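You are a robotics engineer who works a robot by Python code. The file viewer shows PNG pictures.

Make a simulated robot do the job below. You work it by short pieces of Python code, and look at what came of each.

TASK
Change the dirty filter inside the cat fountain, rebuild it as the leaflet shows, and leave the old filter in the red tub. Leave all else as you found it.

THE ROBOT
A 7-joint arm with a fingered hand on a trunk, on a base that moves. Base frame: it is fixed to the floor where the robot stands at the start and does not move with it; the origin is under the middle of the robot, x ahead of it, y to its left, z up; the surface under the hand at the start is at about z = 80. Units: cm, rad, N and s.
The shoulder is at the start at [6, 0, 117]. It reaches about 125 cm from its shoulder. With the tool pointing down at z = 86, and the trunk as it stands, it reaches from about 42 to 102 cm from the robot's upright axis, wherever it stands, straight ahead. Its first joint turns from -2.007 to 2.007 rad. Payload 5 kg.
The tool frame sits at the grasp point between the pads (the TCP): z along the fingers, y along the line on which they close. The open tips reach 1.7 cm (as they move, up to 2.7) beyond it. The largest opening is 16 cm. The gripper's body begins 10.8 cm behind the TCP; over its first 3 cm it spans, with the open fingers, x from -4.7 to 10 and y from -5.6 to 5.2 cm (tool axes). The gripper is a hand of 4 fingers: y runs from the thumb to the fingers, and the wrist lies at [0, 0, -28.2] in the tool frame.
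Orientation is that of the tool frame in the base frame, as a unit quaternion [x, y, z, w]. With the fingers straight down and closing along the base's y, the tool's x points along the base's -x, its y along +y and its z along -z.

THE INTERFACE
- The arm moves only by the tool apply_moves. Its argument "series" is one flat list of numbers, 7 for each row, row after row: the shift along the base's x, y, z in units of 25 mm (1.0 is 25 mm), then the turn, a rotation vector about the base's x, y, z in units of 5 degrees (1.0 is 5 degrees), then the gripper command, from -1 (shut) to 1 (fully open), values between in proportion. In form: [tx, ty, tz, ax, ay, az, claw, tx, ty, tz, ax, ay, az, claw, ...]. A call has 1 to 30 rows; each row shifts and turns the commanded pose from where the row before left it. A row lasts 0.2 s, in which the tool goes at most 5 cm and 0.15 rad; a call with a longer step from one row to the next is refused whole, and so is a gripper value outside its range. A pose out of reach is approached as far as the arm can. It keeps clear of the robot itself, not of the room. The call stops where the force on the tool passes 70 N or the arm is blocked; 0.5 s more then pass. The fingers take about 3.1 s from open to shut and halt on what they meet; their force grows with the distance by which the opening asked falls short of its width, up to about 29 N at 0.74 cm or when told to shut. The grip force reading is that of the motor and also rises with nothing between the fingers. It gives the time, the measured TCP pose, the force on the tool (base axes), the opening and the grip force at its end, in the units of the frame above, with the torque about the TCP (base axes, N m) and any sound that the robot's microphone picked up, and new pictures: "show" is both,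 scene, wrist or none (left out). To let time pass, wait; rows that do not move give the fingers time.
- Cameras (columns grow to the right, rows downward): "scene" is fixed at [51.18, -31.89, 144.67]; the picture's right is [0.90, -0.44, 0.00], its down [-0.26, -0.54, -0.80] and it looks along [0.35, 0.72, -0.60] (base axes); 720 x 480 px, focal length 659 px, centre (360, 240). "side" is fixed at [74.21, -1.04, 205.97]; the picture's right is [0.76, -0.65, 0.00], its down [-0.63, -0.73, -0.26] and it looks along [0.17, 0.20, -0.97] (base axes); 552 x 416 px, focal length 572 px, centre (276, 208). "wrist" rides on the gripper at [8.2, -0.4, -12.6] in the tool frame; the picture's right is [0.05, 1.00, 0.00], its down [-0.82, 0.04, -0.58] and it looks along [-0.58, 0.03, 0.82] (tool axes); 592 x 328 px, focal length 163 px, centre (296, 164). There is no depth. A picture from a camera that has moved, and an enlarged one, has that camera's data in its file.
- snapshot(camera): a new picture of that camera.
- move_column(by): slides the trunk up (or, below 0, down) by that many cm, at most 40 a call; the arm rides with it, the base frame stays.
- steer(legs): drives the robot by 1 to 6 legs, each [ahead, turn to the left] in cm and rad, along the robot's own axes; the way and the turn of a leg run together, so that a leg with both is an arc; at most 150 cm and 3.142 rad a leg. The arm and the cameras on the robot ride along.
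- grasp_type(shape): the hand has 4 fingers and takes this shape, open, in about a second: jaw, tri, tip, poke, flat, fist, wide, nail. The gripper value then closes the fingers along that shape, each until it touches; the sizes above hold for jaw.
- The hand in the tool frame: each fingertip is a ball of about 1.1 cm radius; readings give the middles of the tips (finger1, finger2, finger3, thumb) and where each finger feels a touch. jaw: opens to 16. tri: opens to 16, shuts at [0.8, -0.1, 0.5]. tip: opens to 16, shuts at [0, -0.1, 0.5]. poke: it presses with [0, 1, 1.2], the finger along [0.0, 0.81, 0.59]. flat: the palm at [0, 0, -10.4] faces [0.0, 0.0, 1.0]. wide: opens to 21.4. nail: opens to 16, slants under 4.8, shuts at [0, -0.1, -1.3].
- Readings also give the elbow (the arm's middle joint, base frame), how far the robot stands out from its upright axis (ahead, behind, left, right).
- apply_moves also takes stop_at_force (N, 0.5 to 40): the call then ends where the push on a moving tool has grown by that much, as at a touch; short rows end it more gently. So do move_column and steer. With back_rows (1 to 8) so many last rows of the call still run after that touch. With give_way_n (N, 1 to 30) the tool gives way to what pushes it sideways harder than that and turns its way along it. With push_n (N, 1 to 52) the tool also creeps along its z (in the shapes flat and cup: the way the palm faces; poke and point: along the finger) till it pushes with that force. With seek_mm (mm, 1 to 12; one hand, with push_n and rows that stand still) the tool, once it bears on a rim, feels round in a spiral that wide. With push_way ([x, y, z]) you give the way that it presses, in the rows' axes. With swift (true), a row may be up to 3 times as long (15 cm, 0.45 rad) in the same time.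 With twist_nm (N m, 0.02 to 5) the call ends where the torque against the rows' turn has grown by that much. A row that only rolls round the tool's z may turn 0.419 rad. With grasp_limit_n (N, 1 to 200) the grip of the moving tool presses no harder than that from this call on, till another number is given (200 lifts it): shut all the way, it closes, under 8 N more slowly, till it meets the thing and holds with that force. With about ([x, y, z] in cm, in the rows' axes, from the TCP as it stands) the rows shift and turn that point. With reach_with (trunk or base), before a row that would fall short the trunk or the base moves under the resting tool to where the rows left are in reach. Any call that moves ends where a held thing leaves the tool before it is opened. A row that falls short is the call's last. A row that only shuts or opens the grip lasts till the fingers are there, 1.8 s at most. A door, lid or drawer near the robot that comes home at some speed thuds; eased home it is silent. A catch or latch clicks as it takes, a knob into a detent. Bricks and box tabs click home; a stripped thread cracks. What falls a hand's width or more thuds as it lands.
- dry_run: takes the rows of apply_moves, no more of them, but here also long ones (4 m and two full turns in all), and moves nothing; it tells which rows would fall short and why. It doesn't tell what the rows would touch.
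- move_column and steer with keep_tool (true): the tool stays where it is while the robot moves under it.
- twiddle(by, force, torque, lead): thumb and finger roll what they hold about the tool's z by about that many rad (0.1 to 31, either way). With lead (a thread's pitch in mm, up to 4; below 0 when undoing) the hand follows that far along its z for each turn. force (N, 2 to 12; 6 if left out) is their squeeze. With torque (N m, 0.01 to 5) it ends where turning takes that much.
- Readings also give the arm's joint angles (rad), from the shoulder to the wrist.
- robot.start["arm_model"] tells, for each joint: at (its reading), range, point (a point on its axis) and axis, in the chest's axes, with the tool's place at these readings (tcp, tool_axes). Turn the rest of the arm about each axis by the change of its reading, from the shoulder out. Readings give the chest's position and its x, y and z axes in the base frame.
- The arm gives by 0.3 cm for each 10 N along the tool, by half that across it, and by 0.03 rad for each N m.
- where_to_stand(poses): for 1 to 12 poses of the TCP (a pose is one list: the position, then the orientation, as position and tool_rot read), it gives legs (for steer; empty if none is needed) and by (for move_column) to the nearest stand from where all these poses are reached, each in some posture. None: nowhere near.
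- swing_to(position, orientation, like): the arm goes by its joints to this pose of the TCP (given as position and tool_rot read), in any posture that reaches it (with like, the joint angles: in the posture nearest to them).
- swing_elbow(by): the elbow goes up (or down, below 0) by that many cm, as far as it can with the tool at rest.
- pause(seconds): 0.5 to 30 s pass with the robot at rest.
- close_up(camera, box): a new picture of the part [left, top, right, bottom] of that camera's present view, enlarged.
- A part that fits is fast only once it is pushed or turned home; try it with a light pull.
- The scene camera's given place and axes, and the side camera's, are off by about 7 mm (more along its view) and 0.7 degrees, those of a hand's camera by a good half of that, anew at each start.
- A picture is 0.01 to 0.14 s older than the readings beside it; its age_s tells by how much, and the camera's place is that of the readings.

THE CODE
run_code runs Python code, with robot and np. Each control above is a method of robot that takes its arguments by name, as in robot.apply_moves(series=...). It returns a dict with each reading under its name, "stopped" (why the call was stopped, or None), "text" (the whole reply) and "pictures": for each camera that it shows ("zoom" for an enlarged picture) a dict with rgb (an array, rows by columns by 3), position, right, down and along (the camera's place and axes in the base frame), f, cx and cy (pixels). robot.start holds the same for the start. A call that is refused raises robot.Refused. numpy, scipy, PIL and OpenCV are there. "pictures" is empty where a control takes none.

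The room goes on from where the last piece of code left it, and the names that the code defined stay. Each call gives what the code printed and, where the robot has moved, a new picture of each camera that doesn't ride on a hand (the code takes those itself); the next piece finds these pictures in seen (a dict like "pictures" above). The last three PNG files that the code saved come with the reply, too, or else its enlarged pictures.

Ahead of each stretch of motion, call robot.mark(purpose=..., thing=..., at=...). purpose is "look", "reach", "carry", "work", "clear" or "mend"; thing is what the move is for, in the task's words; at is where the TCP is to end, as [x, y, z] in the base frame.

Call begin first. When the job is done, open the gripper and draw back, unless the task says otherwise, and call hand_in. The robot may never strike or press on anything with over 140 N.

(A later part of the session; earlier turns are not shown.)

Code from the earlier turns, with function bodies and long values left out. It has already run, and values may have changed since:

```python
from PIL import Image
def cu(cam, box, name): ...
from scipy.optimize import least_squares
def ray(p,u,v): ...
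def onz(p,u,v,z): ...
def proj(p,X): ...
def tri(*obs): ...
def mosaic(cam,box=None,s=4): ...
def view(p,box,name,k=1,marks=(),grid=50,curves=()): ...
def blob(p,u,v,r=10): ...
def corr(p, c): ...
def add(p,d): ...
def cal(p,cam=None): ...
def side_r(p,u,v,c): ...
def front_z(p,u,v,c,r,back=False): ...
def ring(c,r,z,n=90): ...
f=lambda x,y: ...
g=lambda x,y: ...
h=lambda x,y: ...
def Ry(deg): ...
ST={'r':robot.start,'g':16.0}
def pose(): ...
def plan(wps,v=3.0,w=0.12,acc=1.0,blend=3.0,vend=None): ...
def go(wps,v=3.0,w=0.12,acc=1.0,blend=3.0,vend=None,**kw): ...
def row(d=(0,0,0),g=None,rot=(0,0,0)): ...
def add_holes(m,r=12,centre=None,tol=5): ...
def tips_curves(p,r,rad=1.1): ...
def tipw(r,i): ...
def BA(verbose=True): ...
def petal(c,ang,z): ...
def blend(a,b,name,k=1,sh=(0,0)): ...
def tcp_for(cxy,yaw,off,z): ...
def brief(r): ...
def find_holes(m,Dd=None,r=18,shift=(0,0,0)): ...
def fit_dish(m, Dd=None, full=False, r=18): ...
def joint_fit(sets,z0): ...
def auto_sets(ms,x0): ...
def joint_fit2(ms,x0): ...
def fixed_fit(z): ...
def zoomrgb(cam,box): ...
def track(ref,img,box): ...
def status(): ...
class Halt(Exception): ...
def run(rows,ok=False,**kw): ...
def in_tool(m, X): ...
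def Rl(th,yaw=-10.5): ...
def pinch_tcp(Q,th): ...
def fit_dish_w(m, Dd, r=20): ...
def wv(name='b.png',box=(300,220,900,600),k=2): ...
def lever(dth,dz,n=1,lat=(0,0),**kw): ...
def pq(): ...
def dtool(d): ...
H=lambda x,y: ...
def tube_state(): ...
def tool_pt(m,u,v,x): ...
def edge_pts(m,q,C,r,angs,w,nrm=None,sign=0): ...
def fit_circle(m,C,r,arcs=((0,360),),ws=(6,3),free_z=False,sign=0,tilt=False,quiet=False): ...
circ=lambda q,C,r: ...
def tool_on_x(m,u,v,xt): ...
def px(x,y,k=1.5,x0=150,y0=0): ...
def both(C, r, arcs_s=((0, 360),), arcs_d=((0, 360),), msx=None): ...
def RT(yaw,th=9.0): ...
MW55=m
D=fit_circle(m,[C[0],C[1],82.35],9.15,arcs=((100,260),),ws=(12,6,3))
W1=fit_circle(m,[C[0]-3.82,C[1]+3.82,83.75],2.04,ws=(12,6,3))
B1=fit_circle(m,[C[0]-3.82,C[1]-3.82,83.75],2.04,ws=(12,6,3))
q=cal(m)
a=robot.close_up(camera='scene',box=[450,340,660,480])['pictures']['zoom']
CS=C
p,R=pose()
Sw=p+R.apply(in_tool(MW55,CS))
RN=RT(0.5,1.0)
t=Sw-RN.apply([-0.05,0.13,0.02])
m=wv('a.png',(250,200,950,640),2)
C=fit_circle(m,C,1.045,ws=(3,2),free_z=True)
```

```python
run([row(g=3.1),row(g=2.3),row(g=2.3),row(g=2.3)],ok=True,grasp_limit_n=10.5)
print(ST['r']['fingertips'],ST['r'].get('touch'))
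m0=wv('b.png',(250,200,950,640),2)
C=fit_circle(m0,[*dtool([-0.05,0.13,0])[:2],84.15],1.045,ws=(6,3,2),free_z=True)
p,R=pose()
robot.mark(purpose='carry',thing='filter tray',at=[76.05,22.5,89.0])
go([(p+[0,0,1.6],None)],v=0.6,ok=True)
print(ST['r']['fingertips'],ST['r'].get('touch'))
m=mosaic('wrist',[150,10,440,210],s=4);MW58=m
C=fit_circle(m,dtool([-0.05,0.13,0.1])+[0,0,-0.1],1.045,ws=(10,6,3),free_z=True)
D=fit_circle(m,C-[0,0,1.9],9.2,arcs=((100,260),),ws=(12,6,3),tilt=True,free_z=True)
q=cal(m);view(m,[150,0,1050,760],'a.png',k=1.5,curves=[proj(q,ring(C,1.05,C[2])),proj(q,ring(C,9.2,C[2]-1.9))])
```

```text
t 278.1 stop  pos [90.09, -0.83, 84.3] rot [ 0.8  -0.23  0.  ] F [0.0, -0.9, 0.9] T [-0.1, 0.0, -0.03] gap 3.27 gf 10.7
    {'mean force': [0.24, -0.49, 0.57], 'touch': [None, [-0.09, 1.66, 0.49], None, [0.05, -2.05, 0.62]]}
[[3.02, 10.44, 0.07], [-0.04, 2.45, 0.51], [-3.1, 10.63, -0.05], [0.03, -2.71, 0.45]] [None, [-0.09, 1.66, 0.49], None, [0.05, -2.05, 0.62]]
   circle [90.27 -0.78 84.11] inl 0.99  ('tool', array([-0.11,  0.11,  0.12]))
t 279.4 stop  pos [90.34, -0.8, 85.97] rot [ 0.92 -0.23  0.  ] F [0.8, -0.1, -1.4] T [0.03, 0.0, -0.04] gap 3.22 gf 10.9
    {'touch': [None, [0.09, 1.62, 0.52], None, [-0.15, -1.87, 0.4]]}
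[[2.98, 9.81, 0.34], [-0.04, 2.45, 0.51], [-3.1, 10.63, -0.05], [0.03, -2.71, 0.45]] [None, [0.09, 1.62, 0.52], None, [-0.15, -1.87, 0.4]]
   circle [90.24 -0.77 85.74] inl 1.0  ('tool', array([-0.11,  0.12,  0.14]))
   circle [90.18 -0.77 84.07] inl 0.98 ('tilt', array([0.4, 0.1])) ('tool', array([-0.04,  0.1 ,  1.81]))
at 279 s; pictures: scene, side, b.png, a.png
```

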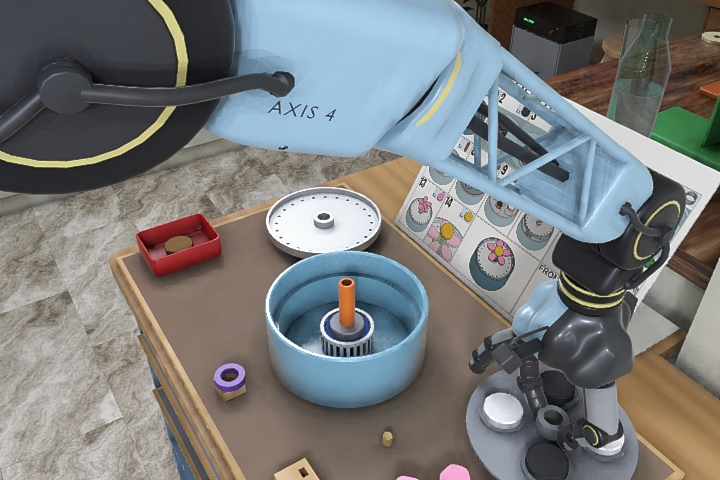

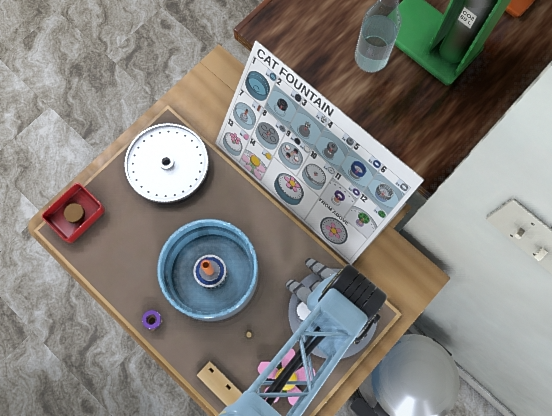

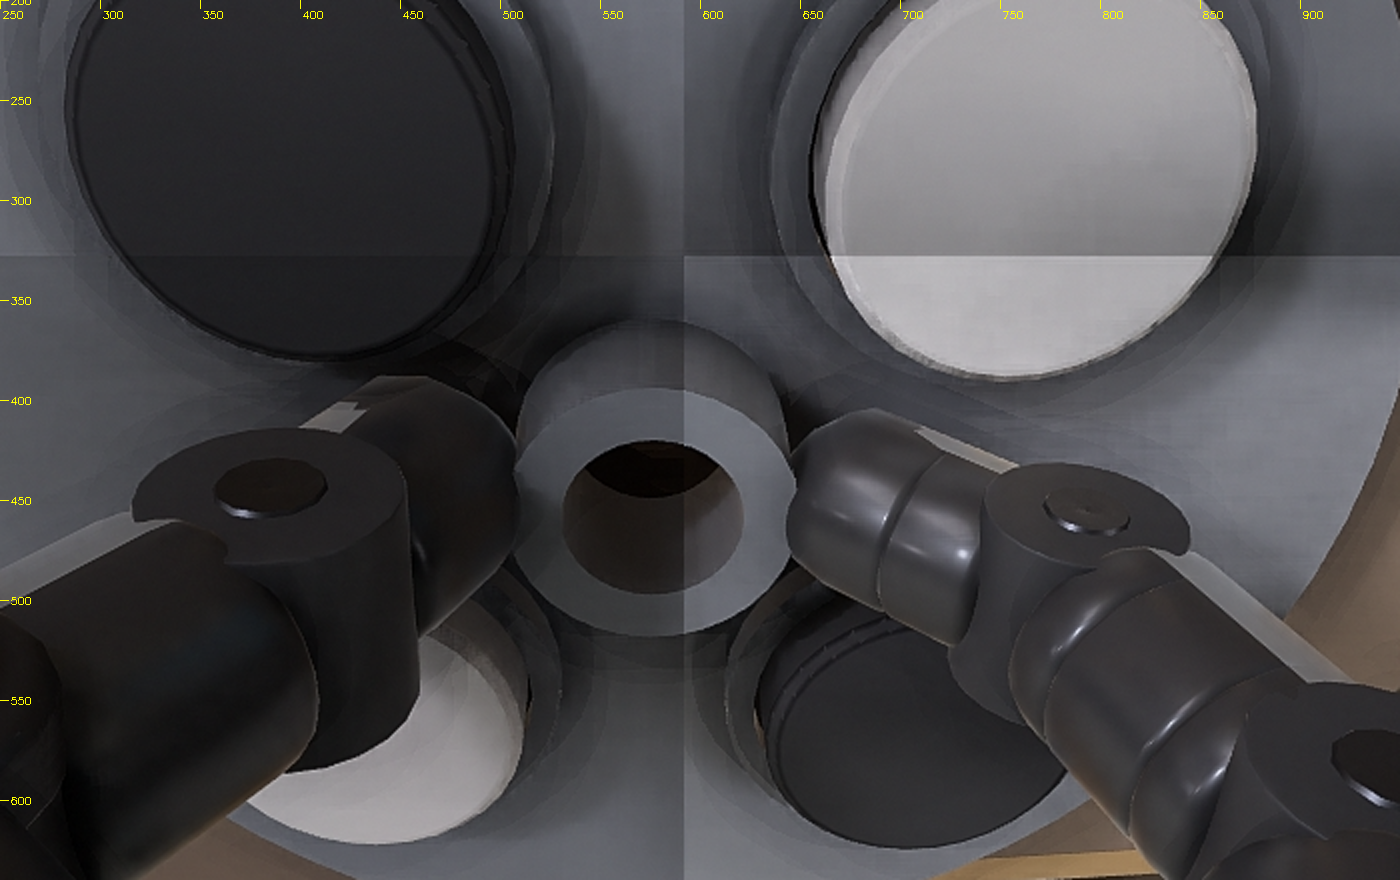

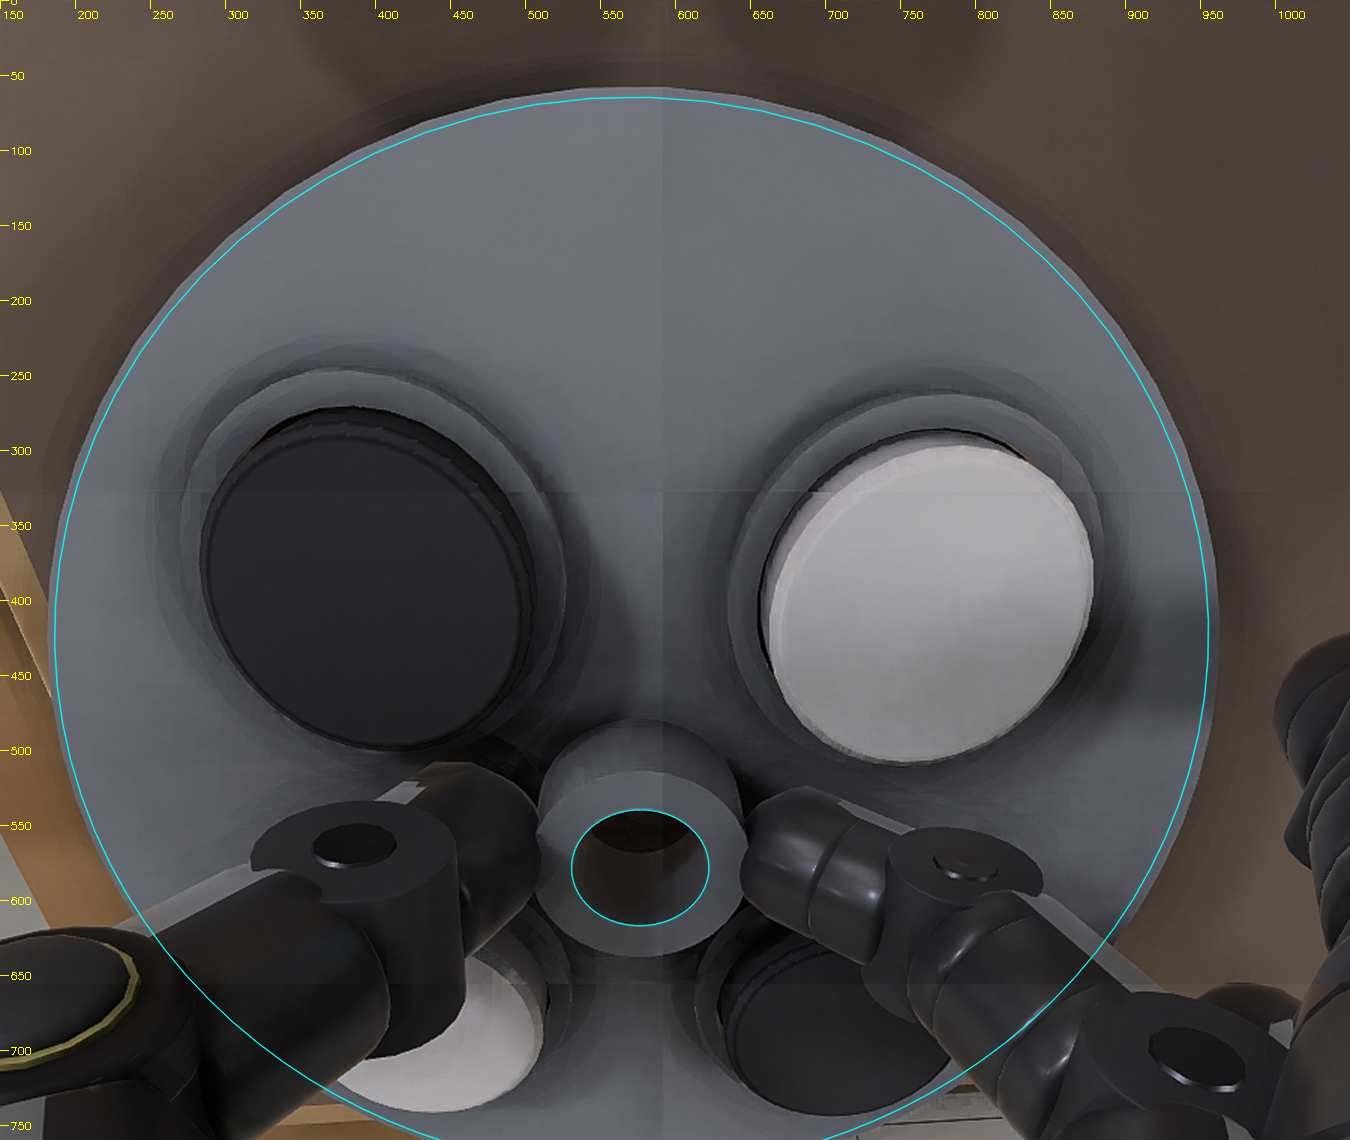

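```python
p,R=pose()
RH=RT(-37.5,0.6)
go([([p[0]-1.0,p[1]+1.0,94.0],RT(-4,0.8)),([p[0]-4.5,p[1]+7,97.0],RT(-14,0.7)),([76.02,22.58,97.0],RH),([76.02,22.58,95.4],RH)],v=2.5,w=0.1,acc=0.6,blend=4,vend=0.4)
print(ST['r']['fingertips'],ST['r'].get('touch'))
m=mosaic('wrist',[150,10,440,210],s=4);MW59=m
C=fit_circle(m,dtool([-0.11,0.12,0.14])+[0,0,-0.1],1.045,ws=(10,6,3),free_z=True)
D=fit_circle(m,C-[0,0,1.7],9.2,arcs=((65,220),),ws=(8,5,3),tilt=True,free_z=True)
q=cal(m);view(m,[150,0,1050,760],'a.png',k=1.5,curves=[proj(q,ring(C,1.05,C[2])),proj(q,ring((76.1,22.61),10.1,90.2))])
a=robot.close_up(camera='scene',box=[245,190,455,330])['pictures']['zoom'];Image.fromarray(a['rgb']).resize((1440,960),Image.BICUBIC).save('b.png')
```

```text
t 283.8 stop  pos [75.76, 22.6, 95.28] rot [  0.7    0.12 -37.2 ] F [-0.9, -0.1, -1.8] T [-0.01, -0.01, 0.02] gap 3.21 gf 10.8
    {'touch': [None, [-0.15, 1.63, 0.46], None, [-0.14, -1.84, 0.34]]}
[[3.09, 9.53, 0.51], [-0.04, 2.45, 0.51], [-3.1, 10.63, -0.05], [0.03, -2.71, 0.45]] [None, [-0.15, 1.63, 0.46], None, [-0.14, -1.84, 0.34]]
   circle [75.89 22.5  95.18] inl 0.96  ('tool', array([-0.14,  0.13,  0.17]))
   circle [75.81 22.56 93.54] inl 0.96 ('tilt', array([0.1, 0.3])) ('tool', array([-0.05,  0.11,  1.8 ]))
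at 284 s; pictures: scene, side, a.png, b.png
```

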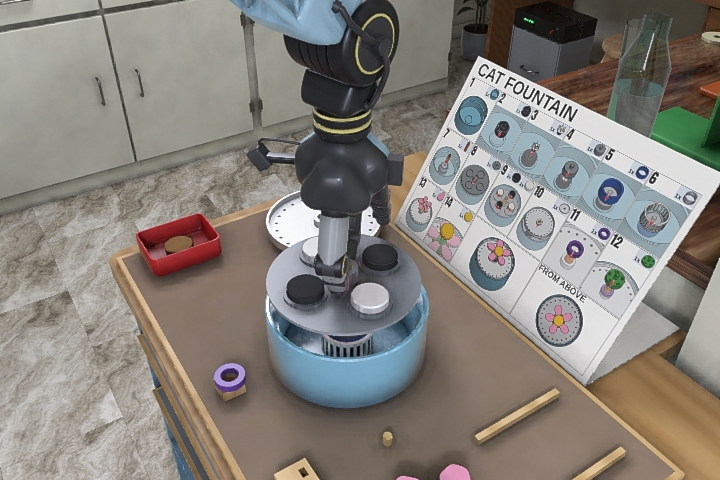

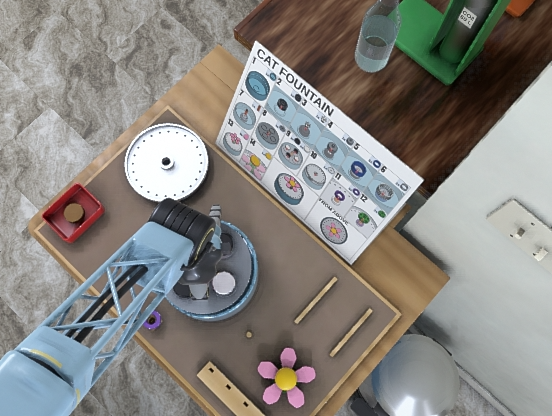

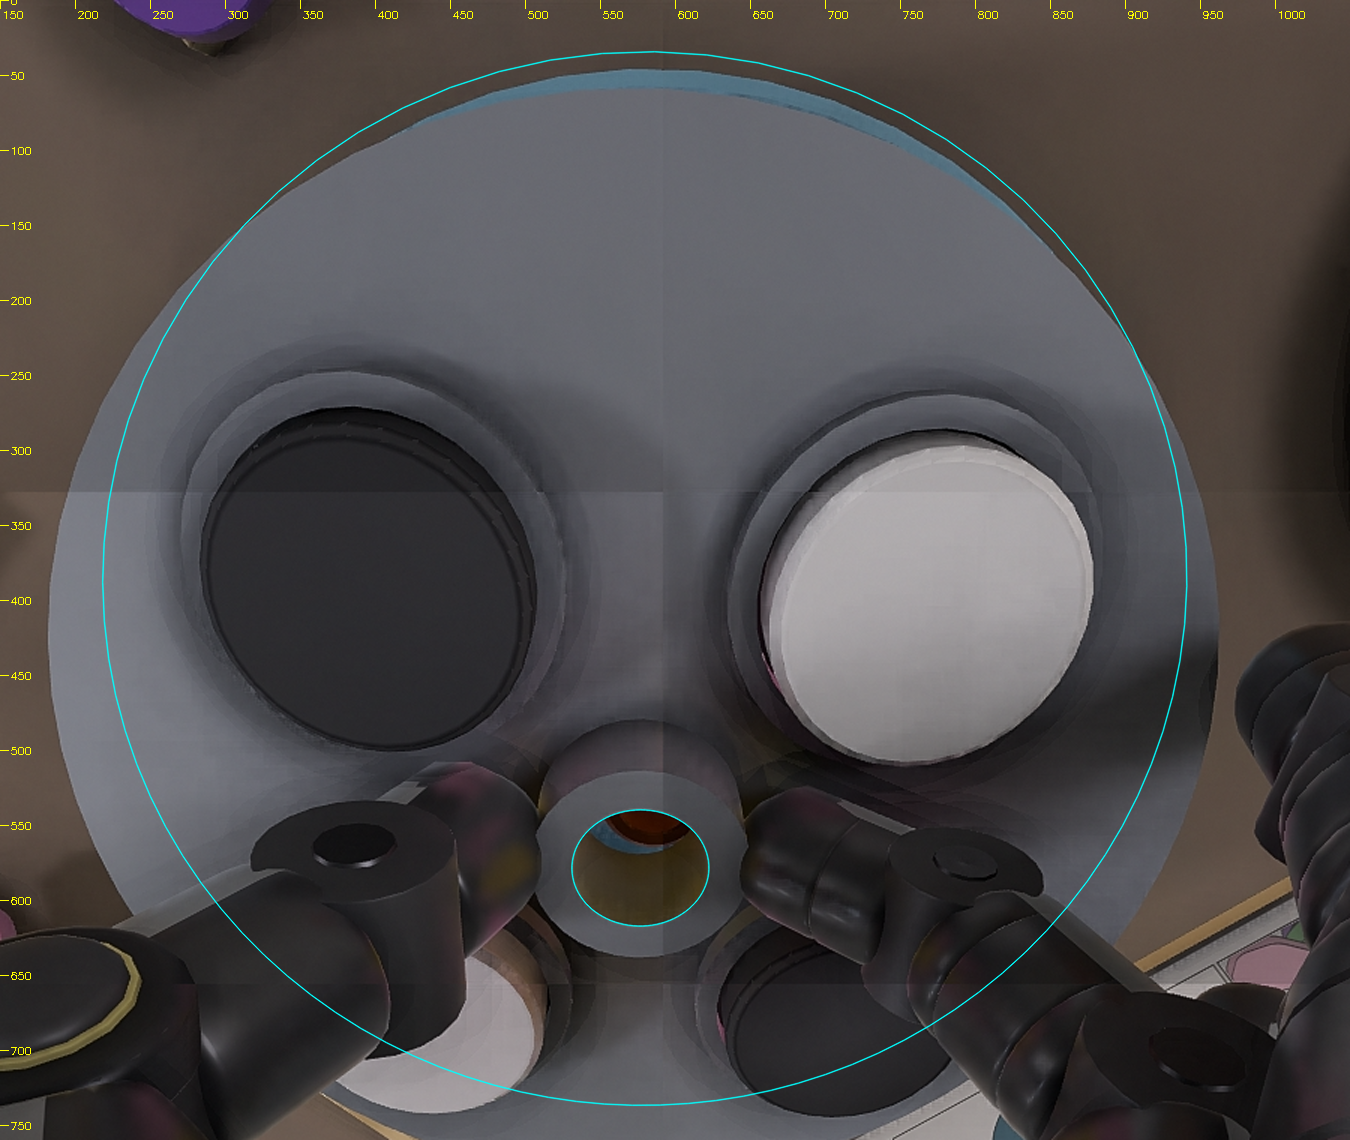

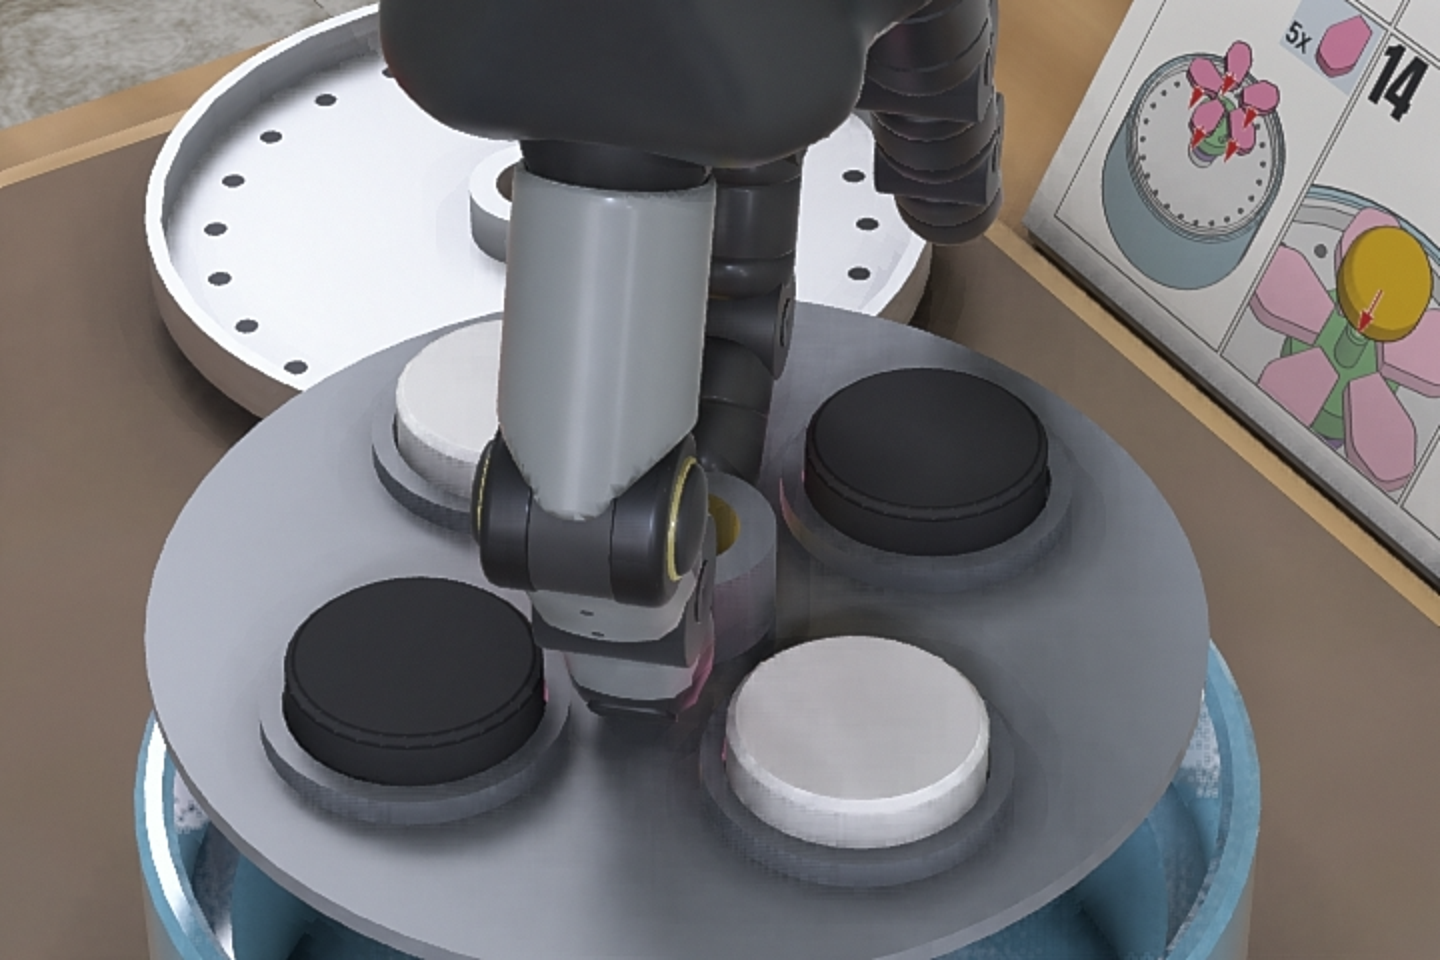

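```python
md=mosaic('side',[150,212,270,325],s=4);ms2=mosaic('scene',[255,220,435,340],s=4)
TR=both([75.9,22.55,93.3],9.3,arcs_s=((100,215),(300,400)),arcs_d=((200,350),),msx=ms2)
qs,qd=cal(ms2),cal(md)
view(ms2,[0,0,720,480],'b.png',k=2,curves=[proj(qs,ring(TR[:2],TR[3],TR[2]))])
view(md,[0,0,552,500],'c.png',k=2,curves=[proj(qd,ring(TR[:2],TR[3],TR[2]))])
def borezoom():
    z=robot.close_up(camera='wrist',box=[245,128,344,183])['pictures']['zoom'];z['cam']='wrist';return z
z=borezoom();qz=cal(z)
Cb=C-[0,0,2.2]
view(z,[200,70,400,260],'a.png',k=6,grid=20,curves=[proj(qz,ring(C,1.045,C[2])),proj(qz,ring(Cb,1.045,Cb[2]))])
```

```text
[75.7  22.52 93.44  9.31] inl 0.62
at 284 s; pictures: b.png, c.png, a.png
```

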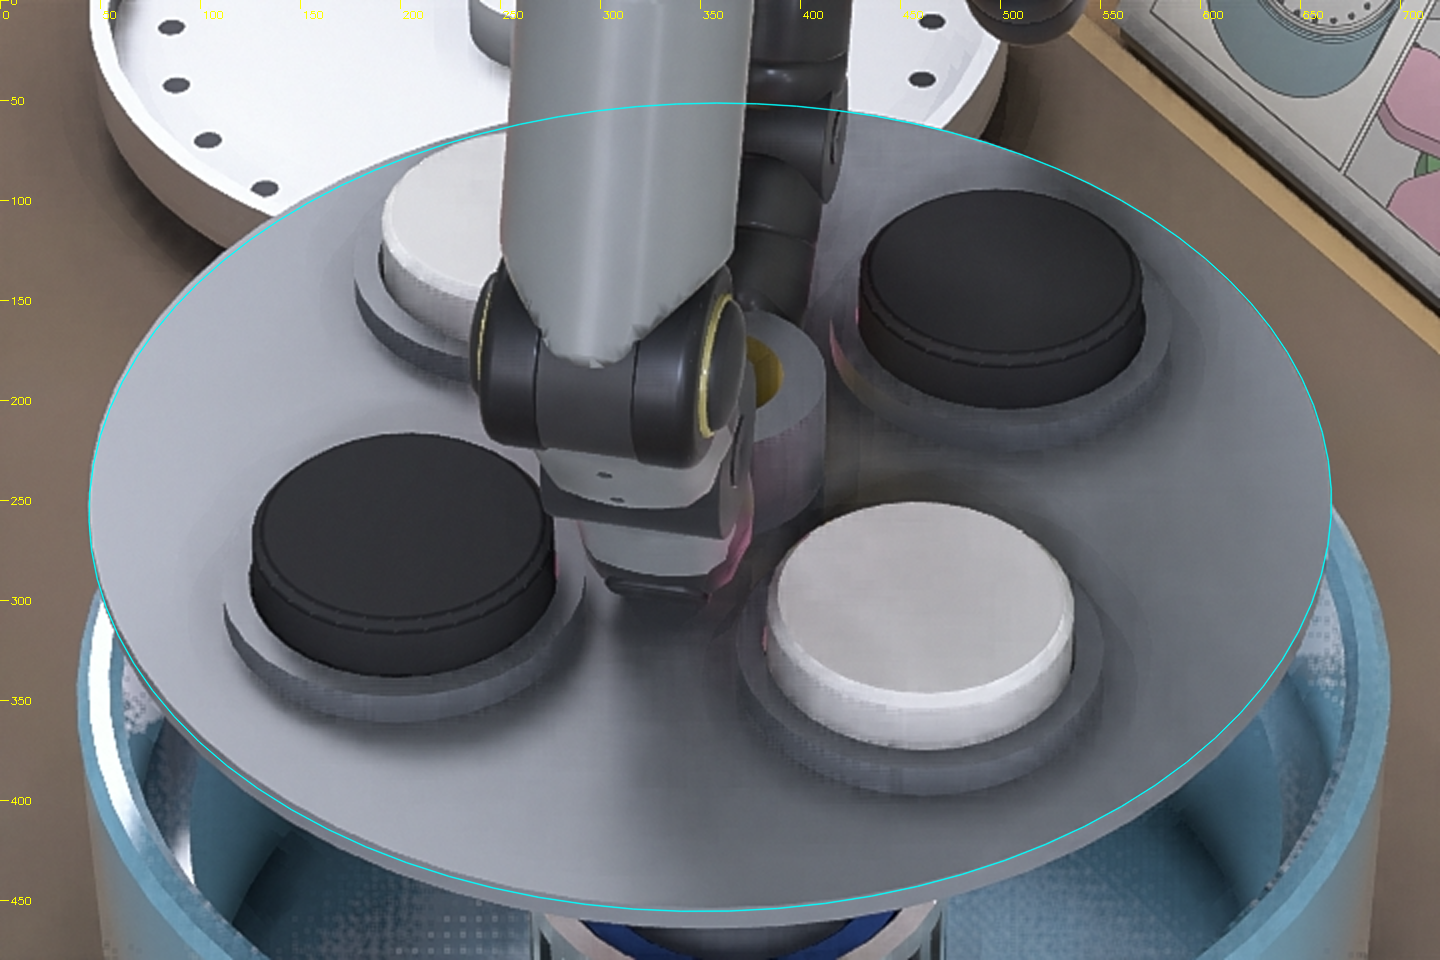

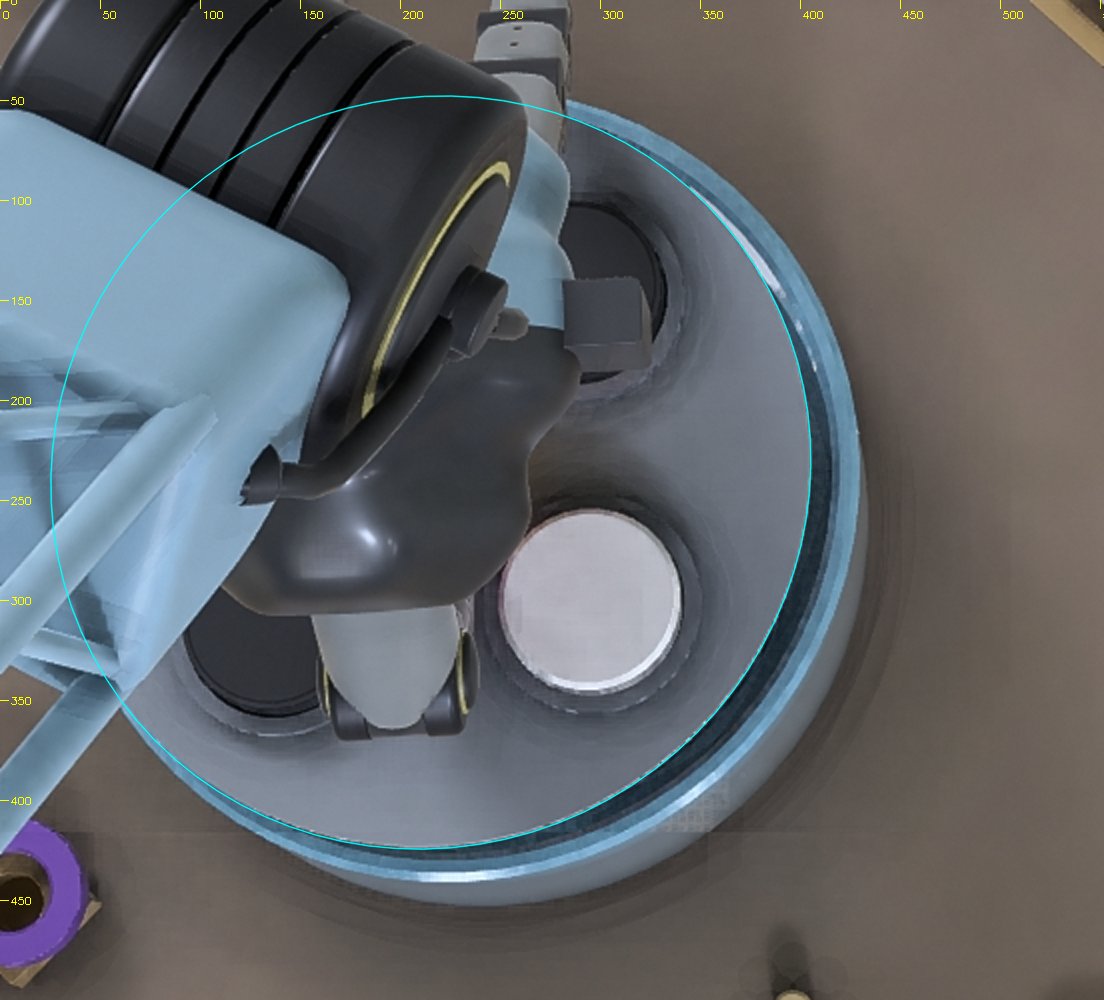

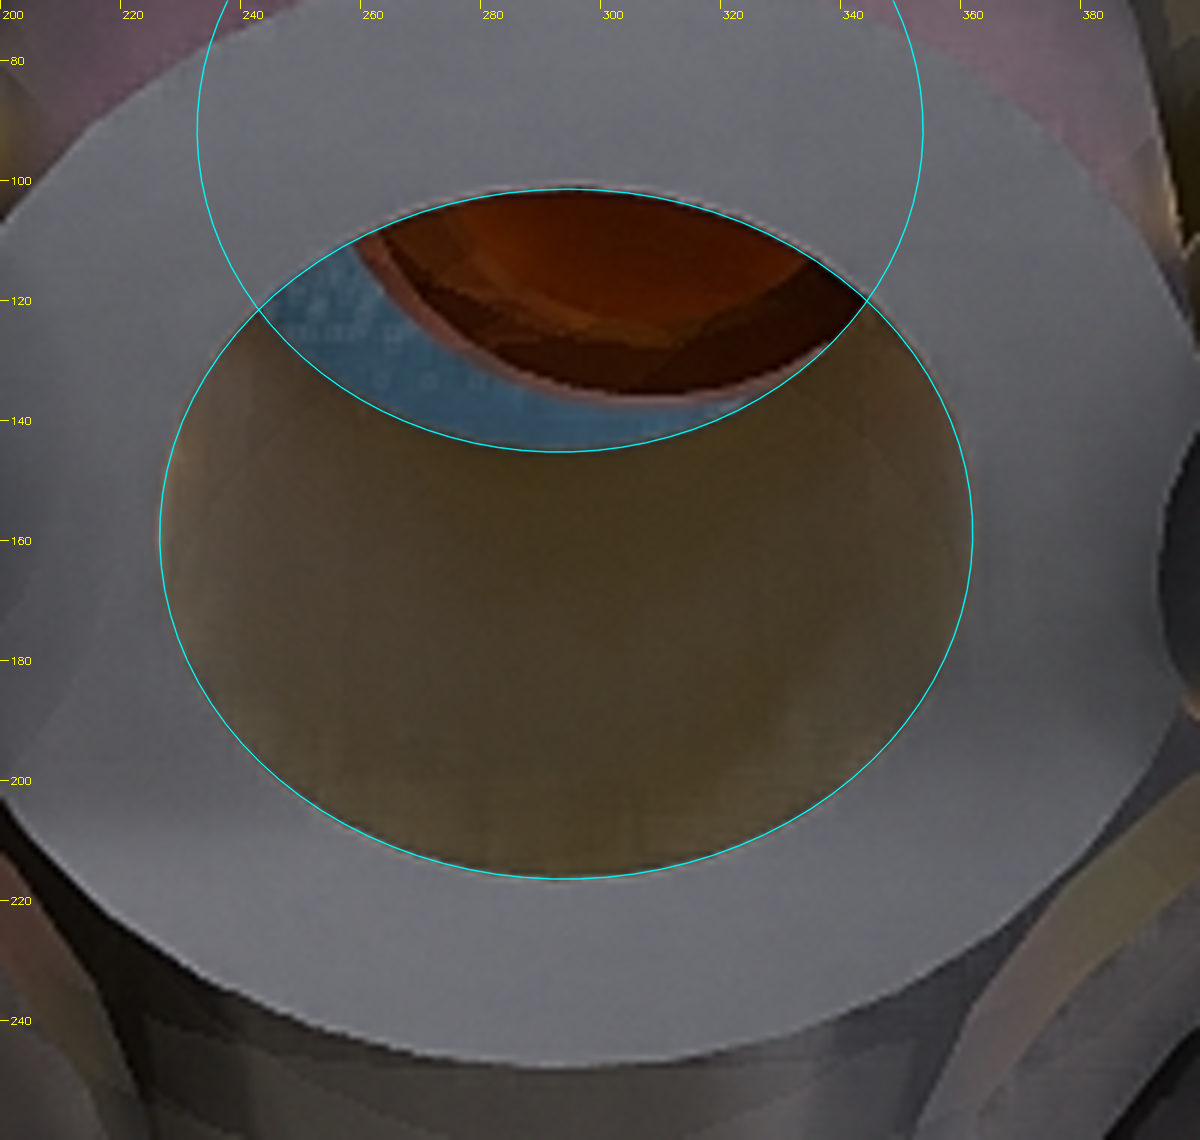

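```python
def tube_off(z,Cb,gap,guess):
    T=fit_circle(z,[Cb[0]+guess[0],Cb[1]+guess[1],Cb[2]-gap],0.62,arcs=((-75,15),),ws=(5,3))
    return T
pts=[(264,109),(270,117.5),(280,127.5),(292,133.5),(305,136),(320,134.5),(332,130)]
for gap in (0.35,0.48,0.6):
    X=np.array([onz(qz,u,v,Cb[2]-gap) for u,v in pts])
    s=least_squares(lambda x:np.linalg.norm(X[:,:2]-x[:2],axis=1)-0.84,Cb[:2]);print(gap,(s.x-Cb[:2]).round(2),s.fun.round(2))
```

```text
0.35 [0.33 0.1 ] [ 0.01 -0.01 -0.    0.    0.01 -0.   -0.  ]
0.48 [0.4  0.06] [ 0.01 -0.01 -0.    0.    0.   -0.   -0.  ]
0.6 [0.46 0.02] [ 0.01 -0.01 -0.    0.    0.   -0.   -0.  ]
at 284 s; pictures: none, as the robot has not moved
```

```python
run([row((0.18,0.04,-0.08)),row((0.18,0.04,-0.1))])
def trayfix(z0):
    global md,ms2
    md=mosaic('side',[150,212,270,325],s=4);ms2=mosaic('scene',[255,220,435,340],s=4)
    return both([76.05,22.58,z0],9.3,arcs_s=((100,215),(300,400)),arcs_d=((200,350),),msx=ms2)
TR=trayfix(93.28)
z=borezoom();qz=cal(z);p,R=pose()
m=wv('b.png');C=fit_circle(m,dtool([-0.14,0.13,0.17])+[0,0,-0.05],1.045,ws=(10,6,3),free_z=True);Cb=C-[0,0,2.2]
gap=TR[2]-0.3-92.66
view(z,[200,70,400,260],'a.png',k=6,grid=20,curves=[proj(qz,ring(Cb,1.045,Cb[2])),proj(qz,ring(Cb,0.84,Cb[2]-gap))])
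```

```text
t 284.5 stop  pos [76.3, 22.84, 95.26] rot [  0.82   0.23 -37.2 ] F [0.8, -0.2, -1.8] T [-0.04, 0.02, 0.0] gap 3.21 gf 10.1
    {'touch': [None, [-0.06, 1.57, 0.51], None, [-0.17, -1.83, 0.43]]}
[76.11 22.64 93.37  9.31] inl 0.65
   circle [76.37 22.64 94.93] inl 0.96  ('tool', array([-0.14,  0.12,  0.18]))
at 285 s; pictures: scene, side, b.png, a.png
```

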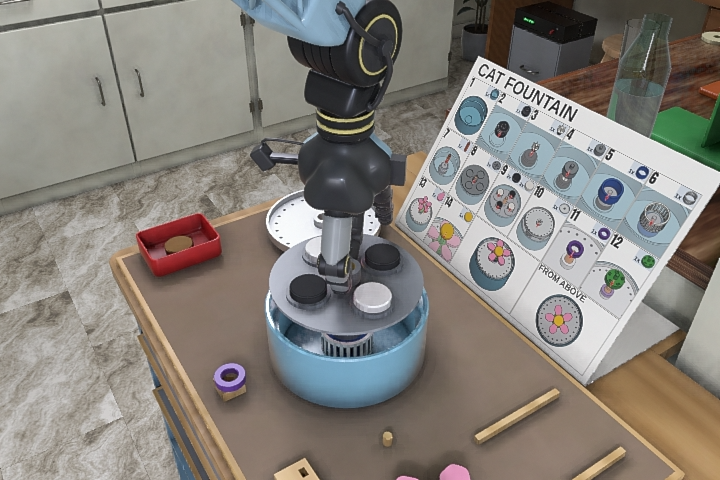

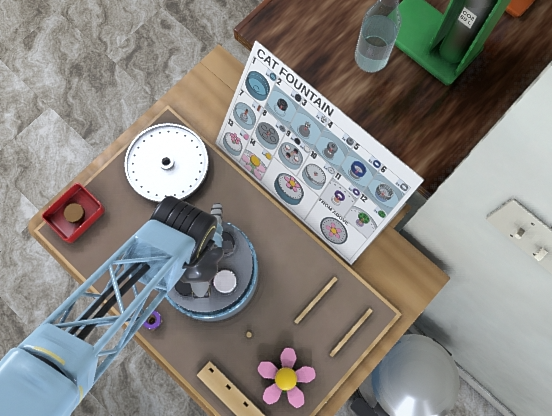

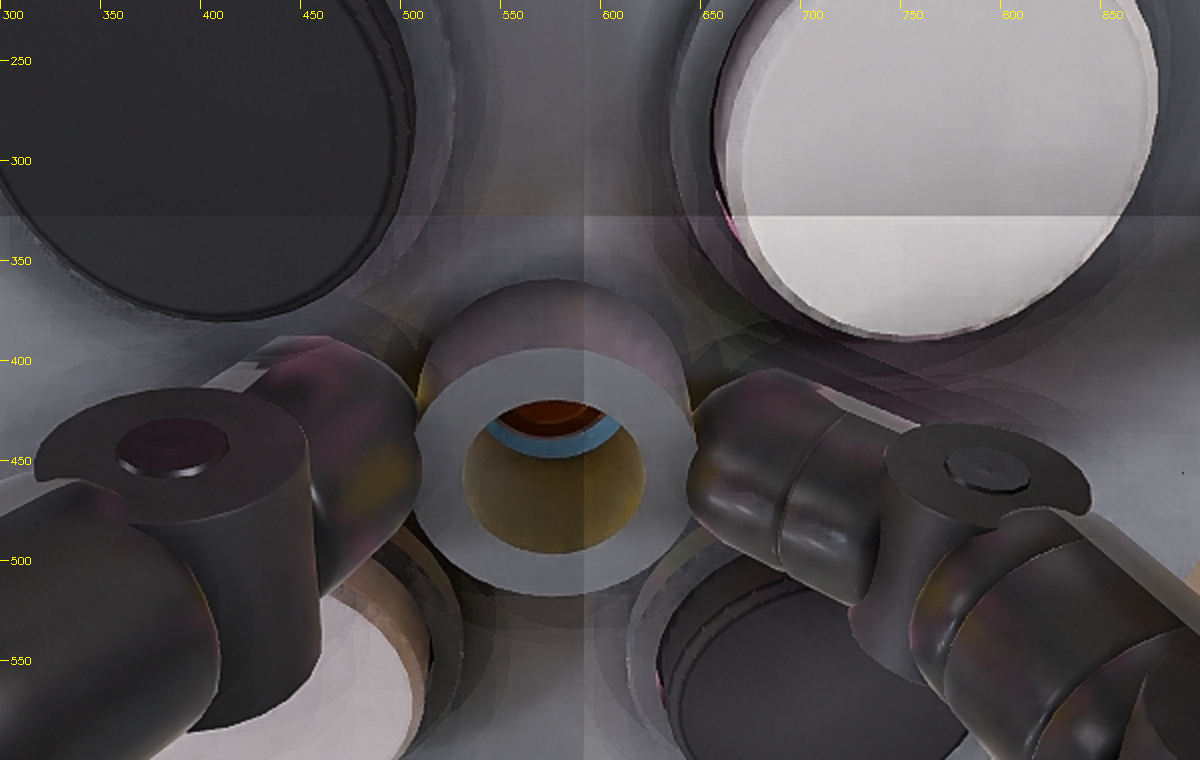

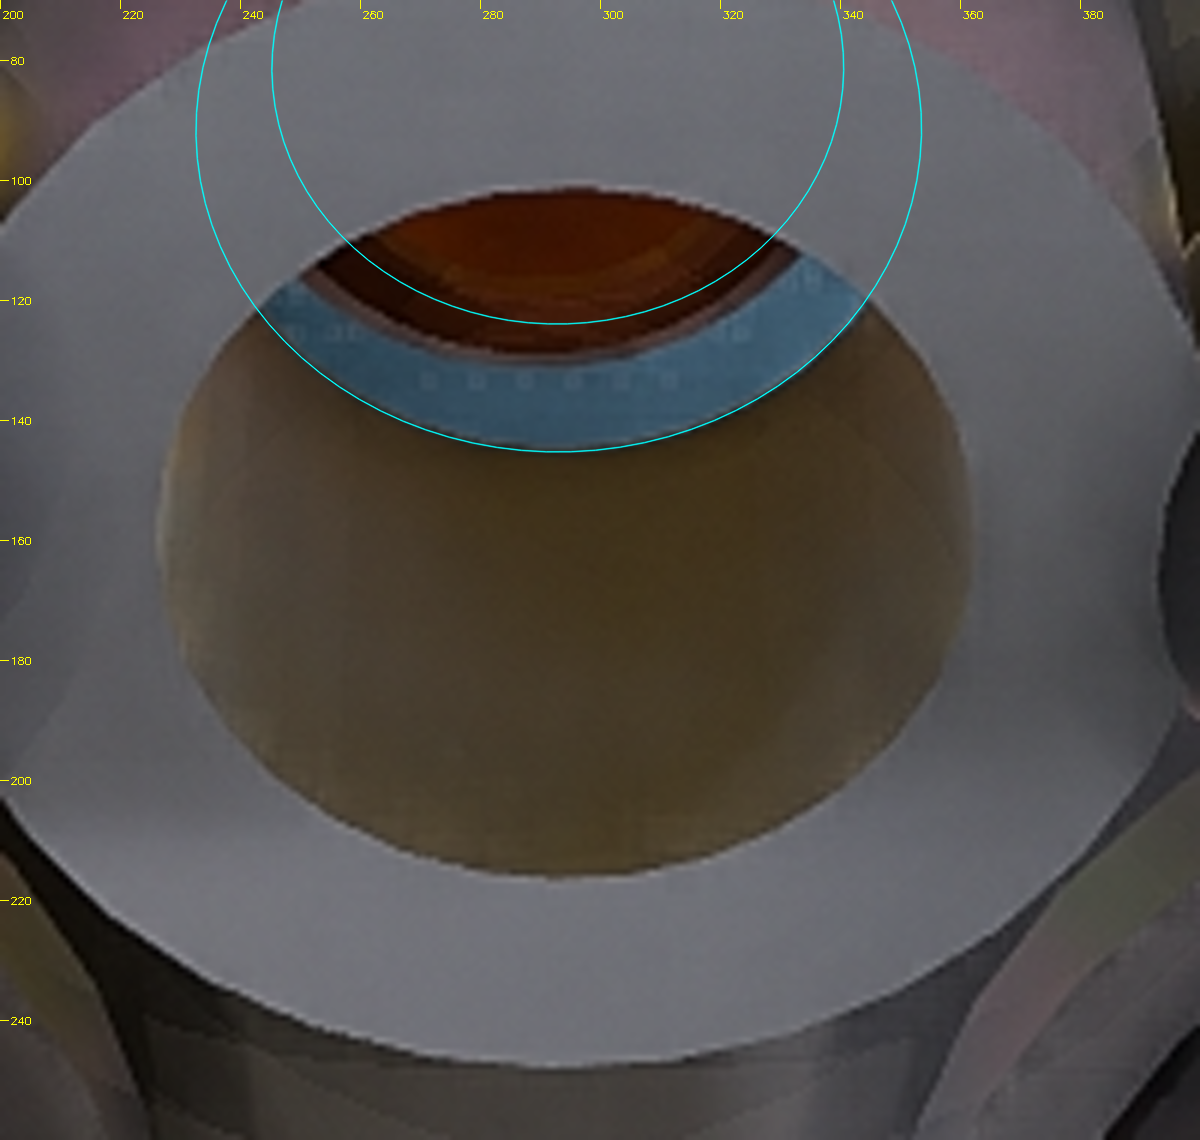

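```python
run([row((0,0,-0.15))]+[row((0,0,-0.2))]*5,stop_at_force=2.5)
TR=trayfix(ST['r']['position'][2]-1.85)
if not ST['r']['stopped']:
    d=np.array([76.09,22.61])-TR[:2]
    print(d)
    run([row((d[0]/5,d[1]/5,-0.35))]*5,stop_at_force=2.5)
    TR=trayfix(ST['r']['position'][2]-1.85)
print(ST['r']['fingertips'],ST['r'].get('touch'))
m=wv('a.png',(250,100,1150,640),1.5)
a=robot.close_up(camera='scene',box=[255,200,465,340])['pictures']['zoom'];Image.fromarray(a['rgb']).resize((1440,960),Image.BICUBIC).save('b.png')
```

```text
t 286.2 stop  pos [76.13, 22.76, 93.99] rot [  0.7    0.23 -37.2 ] F [-0.9, -0.3, -2.1] T [0.01, 0.0, 0.0] gap 3.21 gf 10.4
    {'touch': [None, [-0.08, 1.63, 0.47], None, [-0.09, -1.81, 0.35]]}
[76.12 22.6  92.09  9.28] inl 0.72
[-0.0274002   0.01417812]
t 287.5 stop  pos [76.06, 22.66, 92.27] rot [  0.7    0.12 -36.98] F [0.7, 0.1, -1.8] T [0.03, 0.0, 0.02] gap 3.21 gf 11.0
    {'touch': [None, [-0.14, 1.62, 0.51], None, [-0.15, -1.74, 0.44]]}
[76.12 22.66 90.44  9.32] inl 0.63
[[3.09, 9.53, 0.51], [-0.04, 2.45, 0.51], [-3.1, 10.63, -0.05], [0.03, -2.71, 0.45]] [None, [-0.14, 1.62, 0.51], None, [-0.15, -1.74, 0.44]]
at 288 s; pictures: scene, side, a.png, b.png
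```

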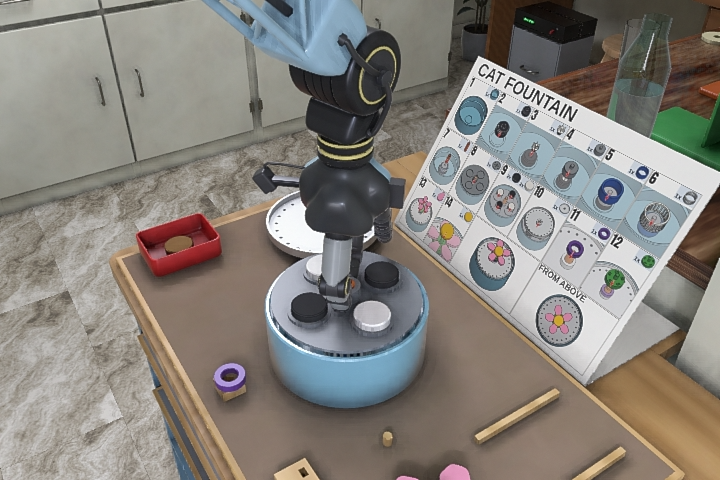

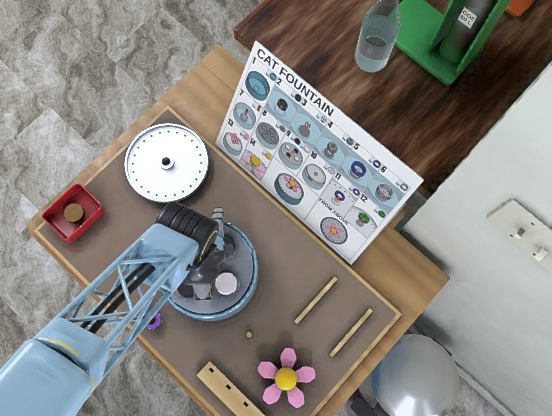

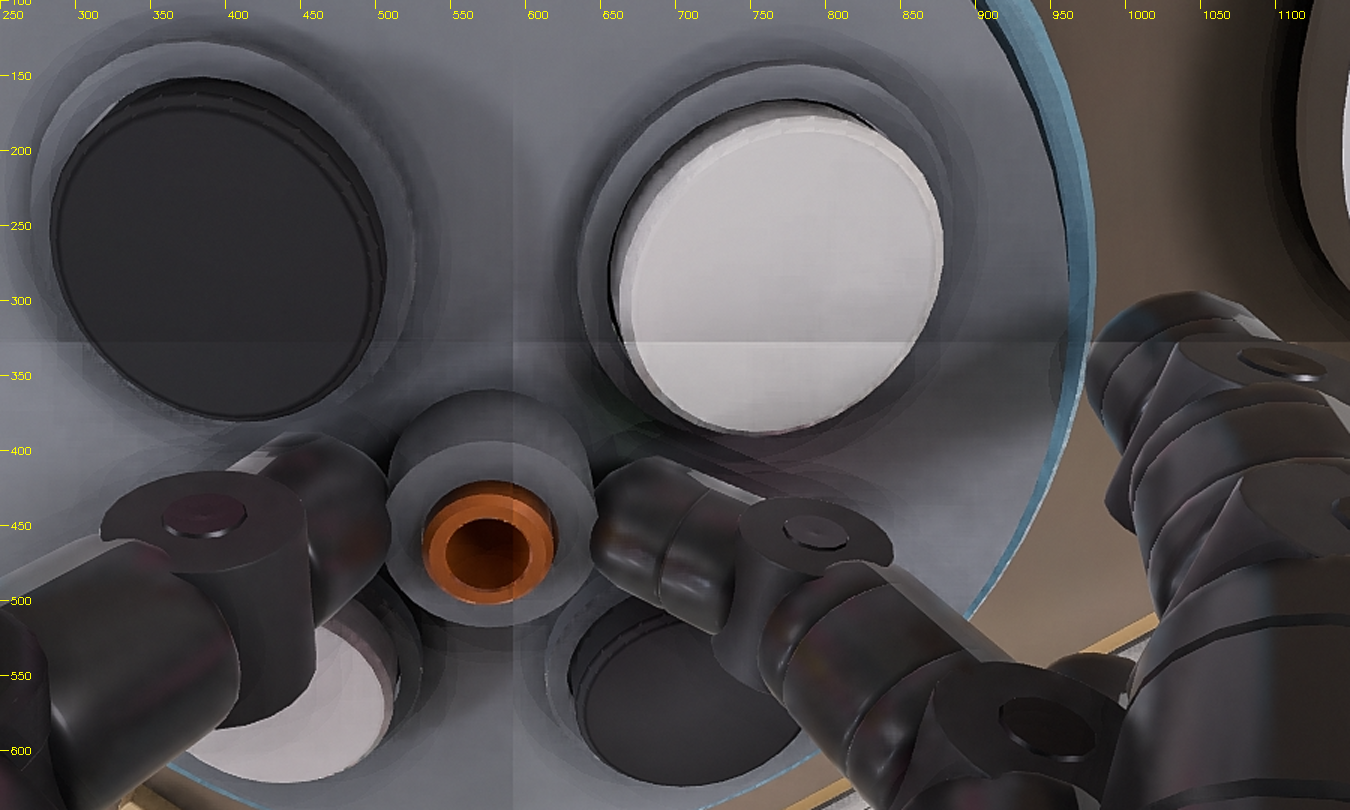

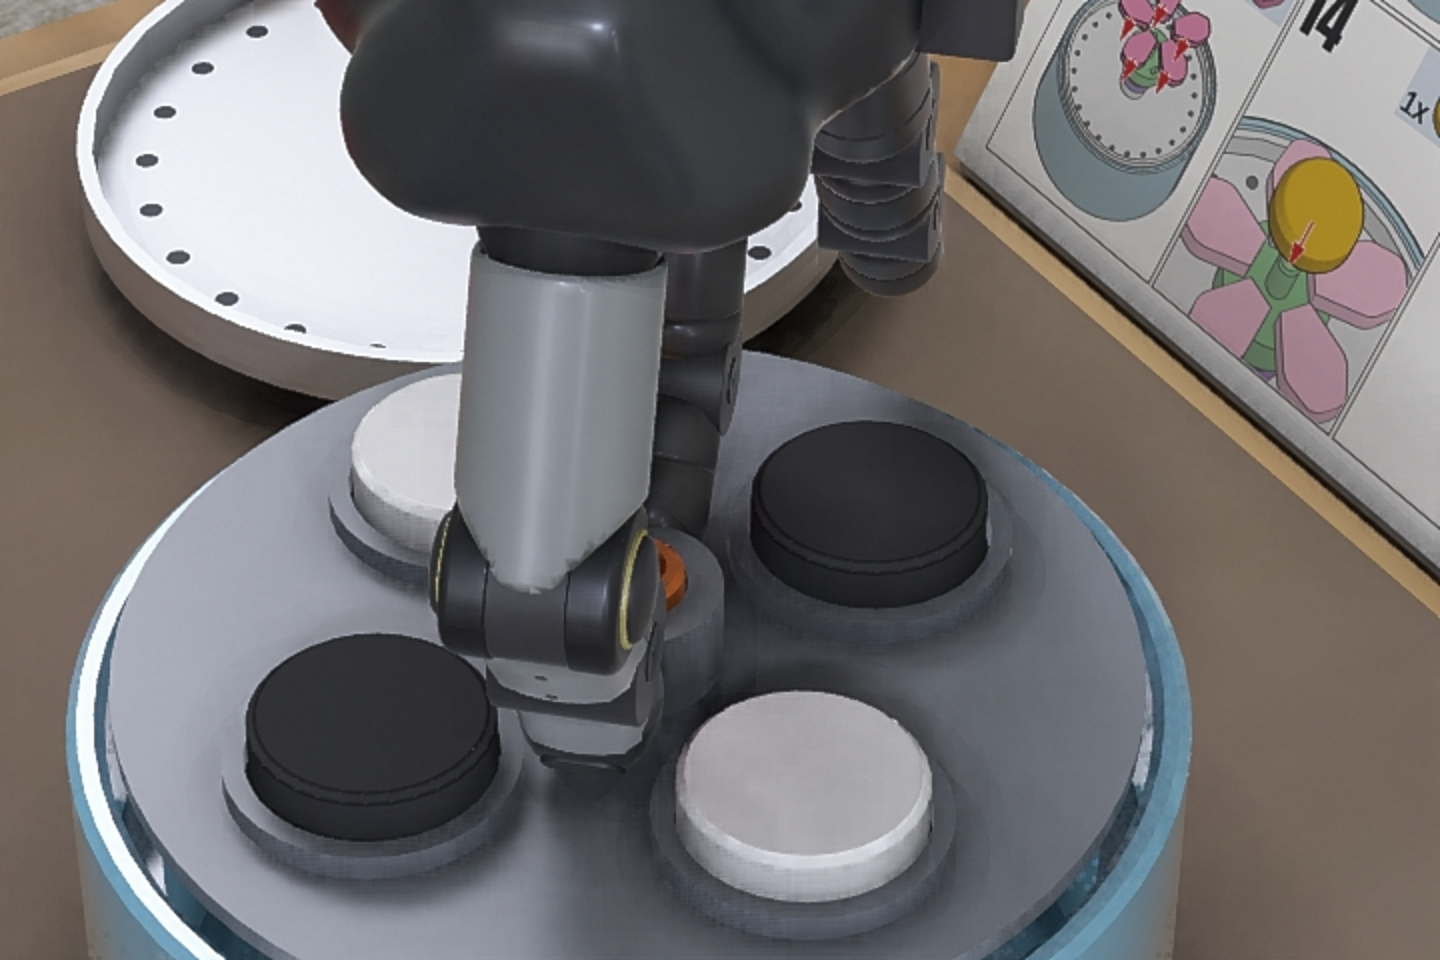

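```python
run([row((0,0,-0.2))]*8,stop_at_force=4.5)
print(ST['r']['fingertips'],ST['r'].get('touch'))
TR=trayfix(ST['r']['position'][2]-1.85)
m=wv('a.png',(250,100,1150,640),1.5)
```

```text
t 289.9 stop stopped in row 8: the force on the tool changed by as much as was aske pos [76.12, 22.76, 90.92] rot [  1.4    0.23 -37.09] F [0.0, -1.2, 0.5] T [0.12, -0.04, 0.01] gap 3.22 gf 10.2
    {'touch': [[2.96, 9.39, 1.38], [-0.07, 1.62, 0.49], None, [-0.04, -1.75, 0.42]]}
[[2.98, 9.45, 0.4], [-0.04, 2.45, 0.51], [-3.1, 10.63, -0.05], [0.03, -2.71, 0.45]] [[2.96, 9.39, 1.38], [-0.07, 1.62, 0.49], None, [-0.04, -1.75, 0.42]]
[76.12 22.77 88.85  9.49] inl 0.48
at 290 s; pictures: scene, side, a.png
```

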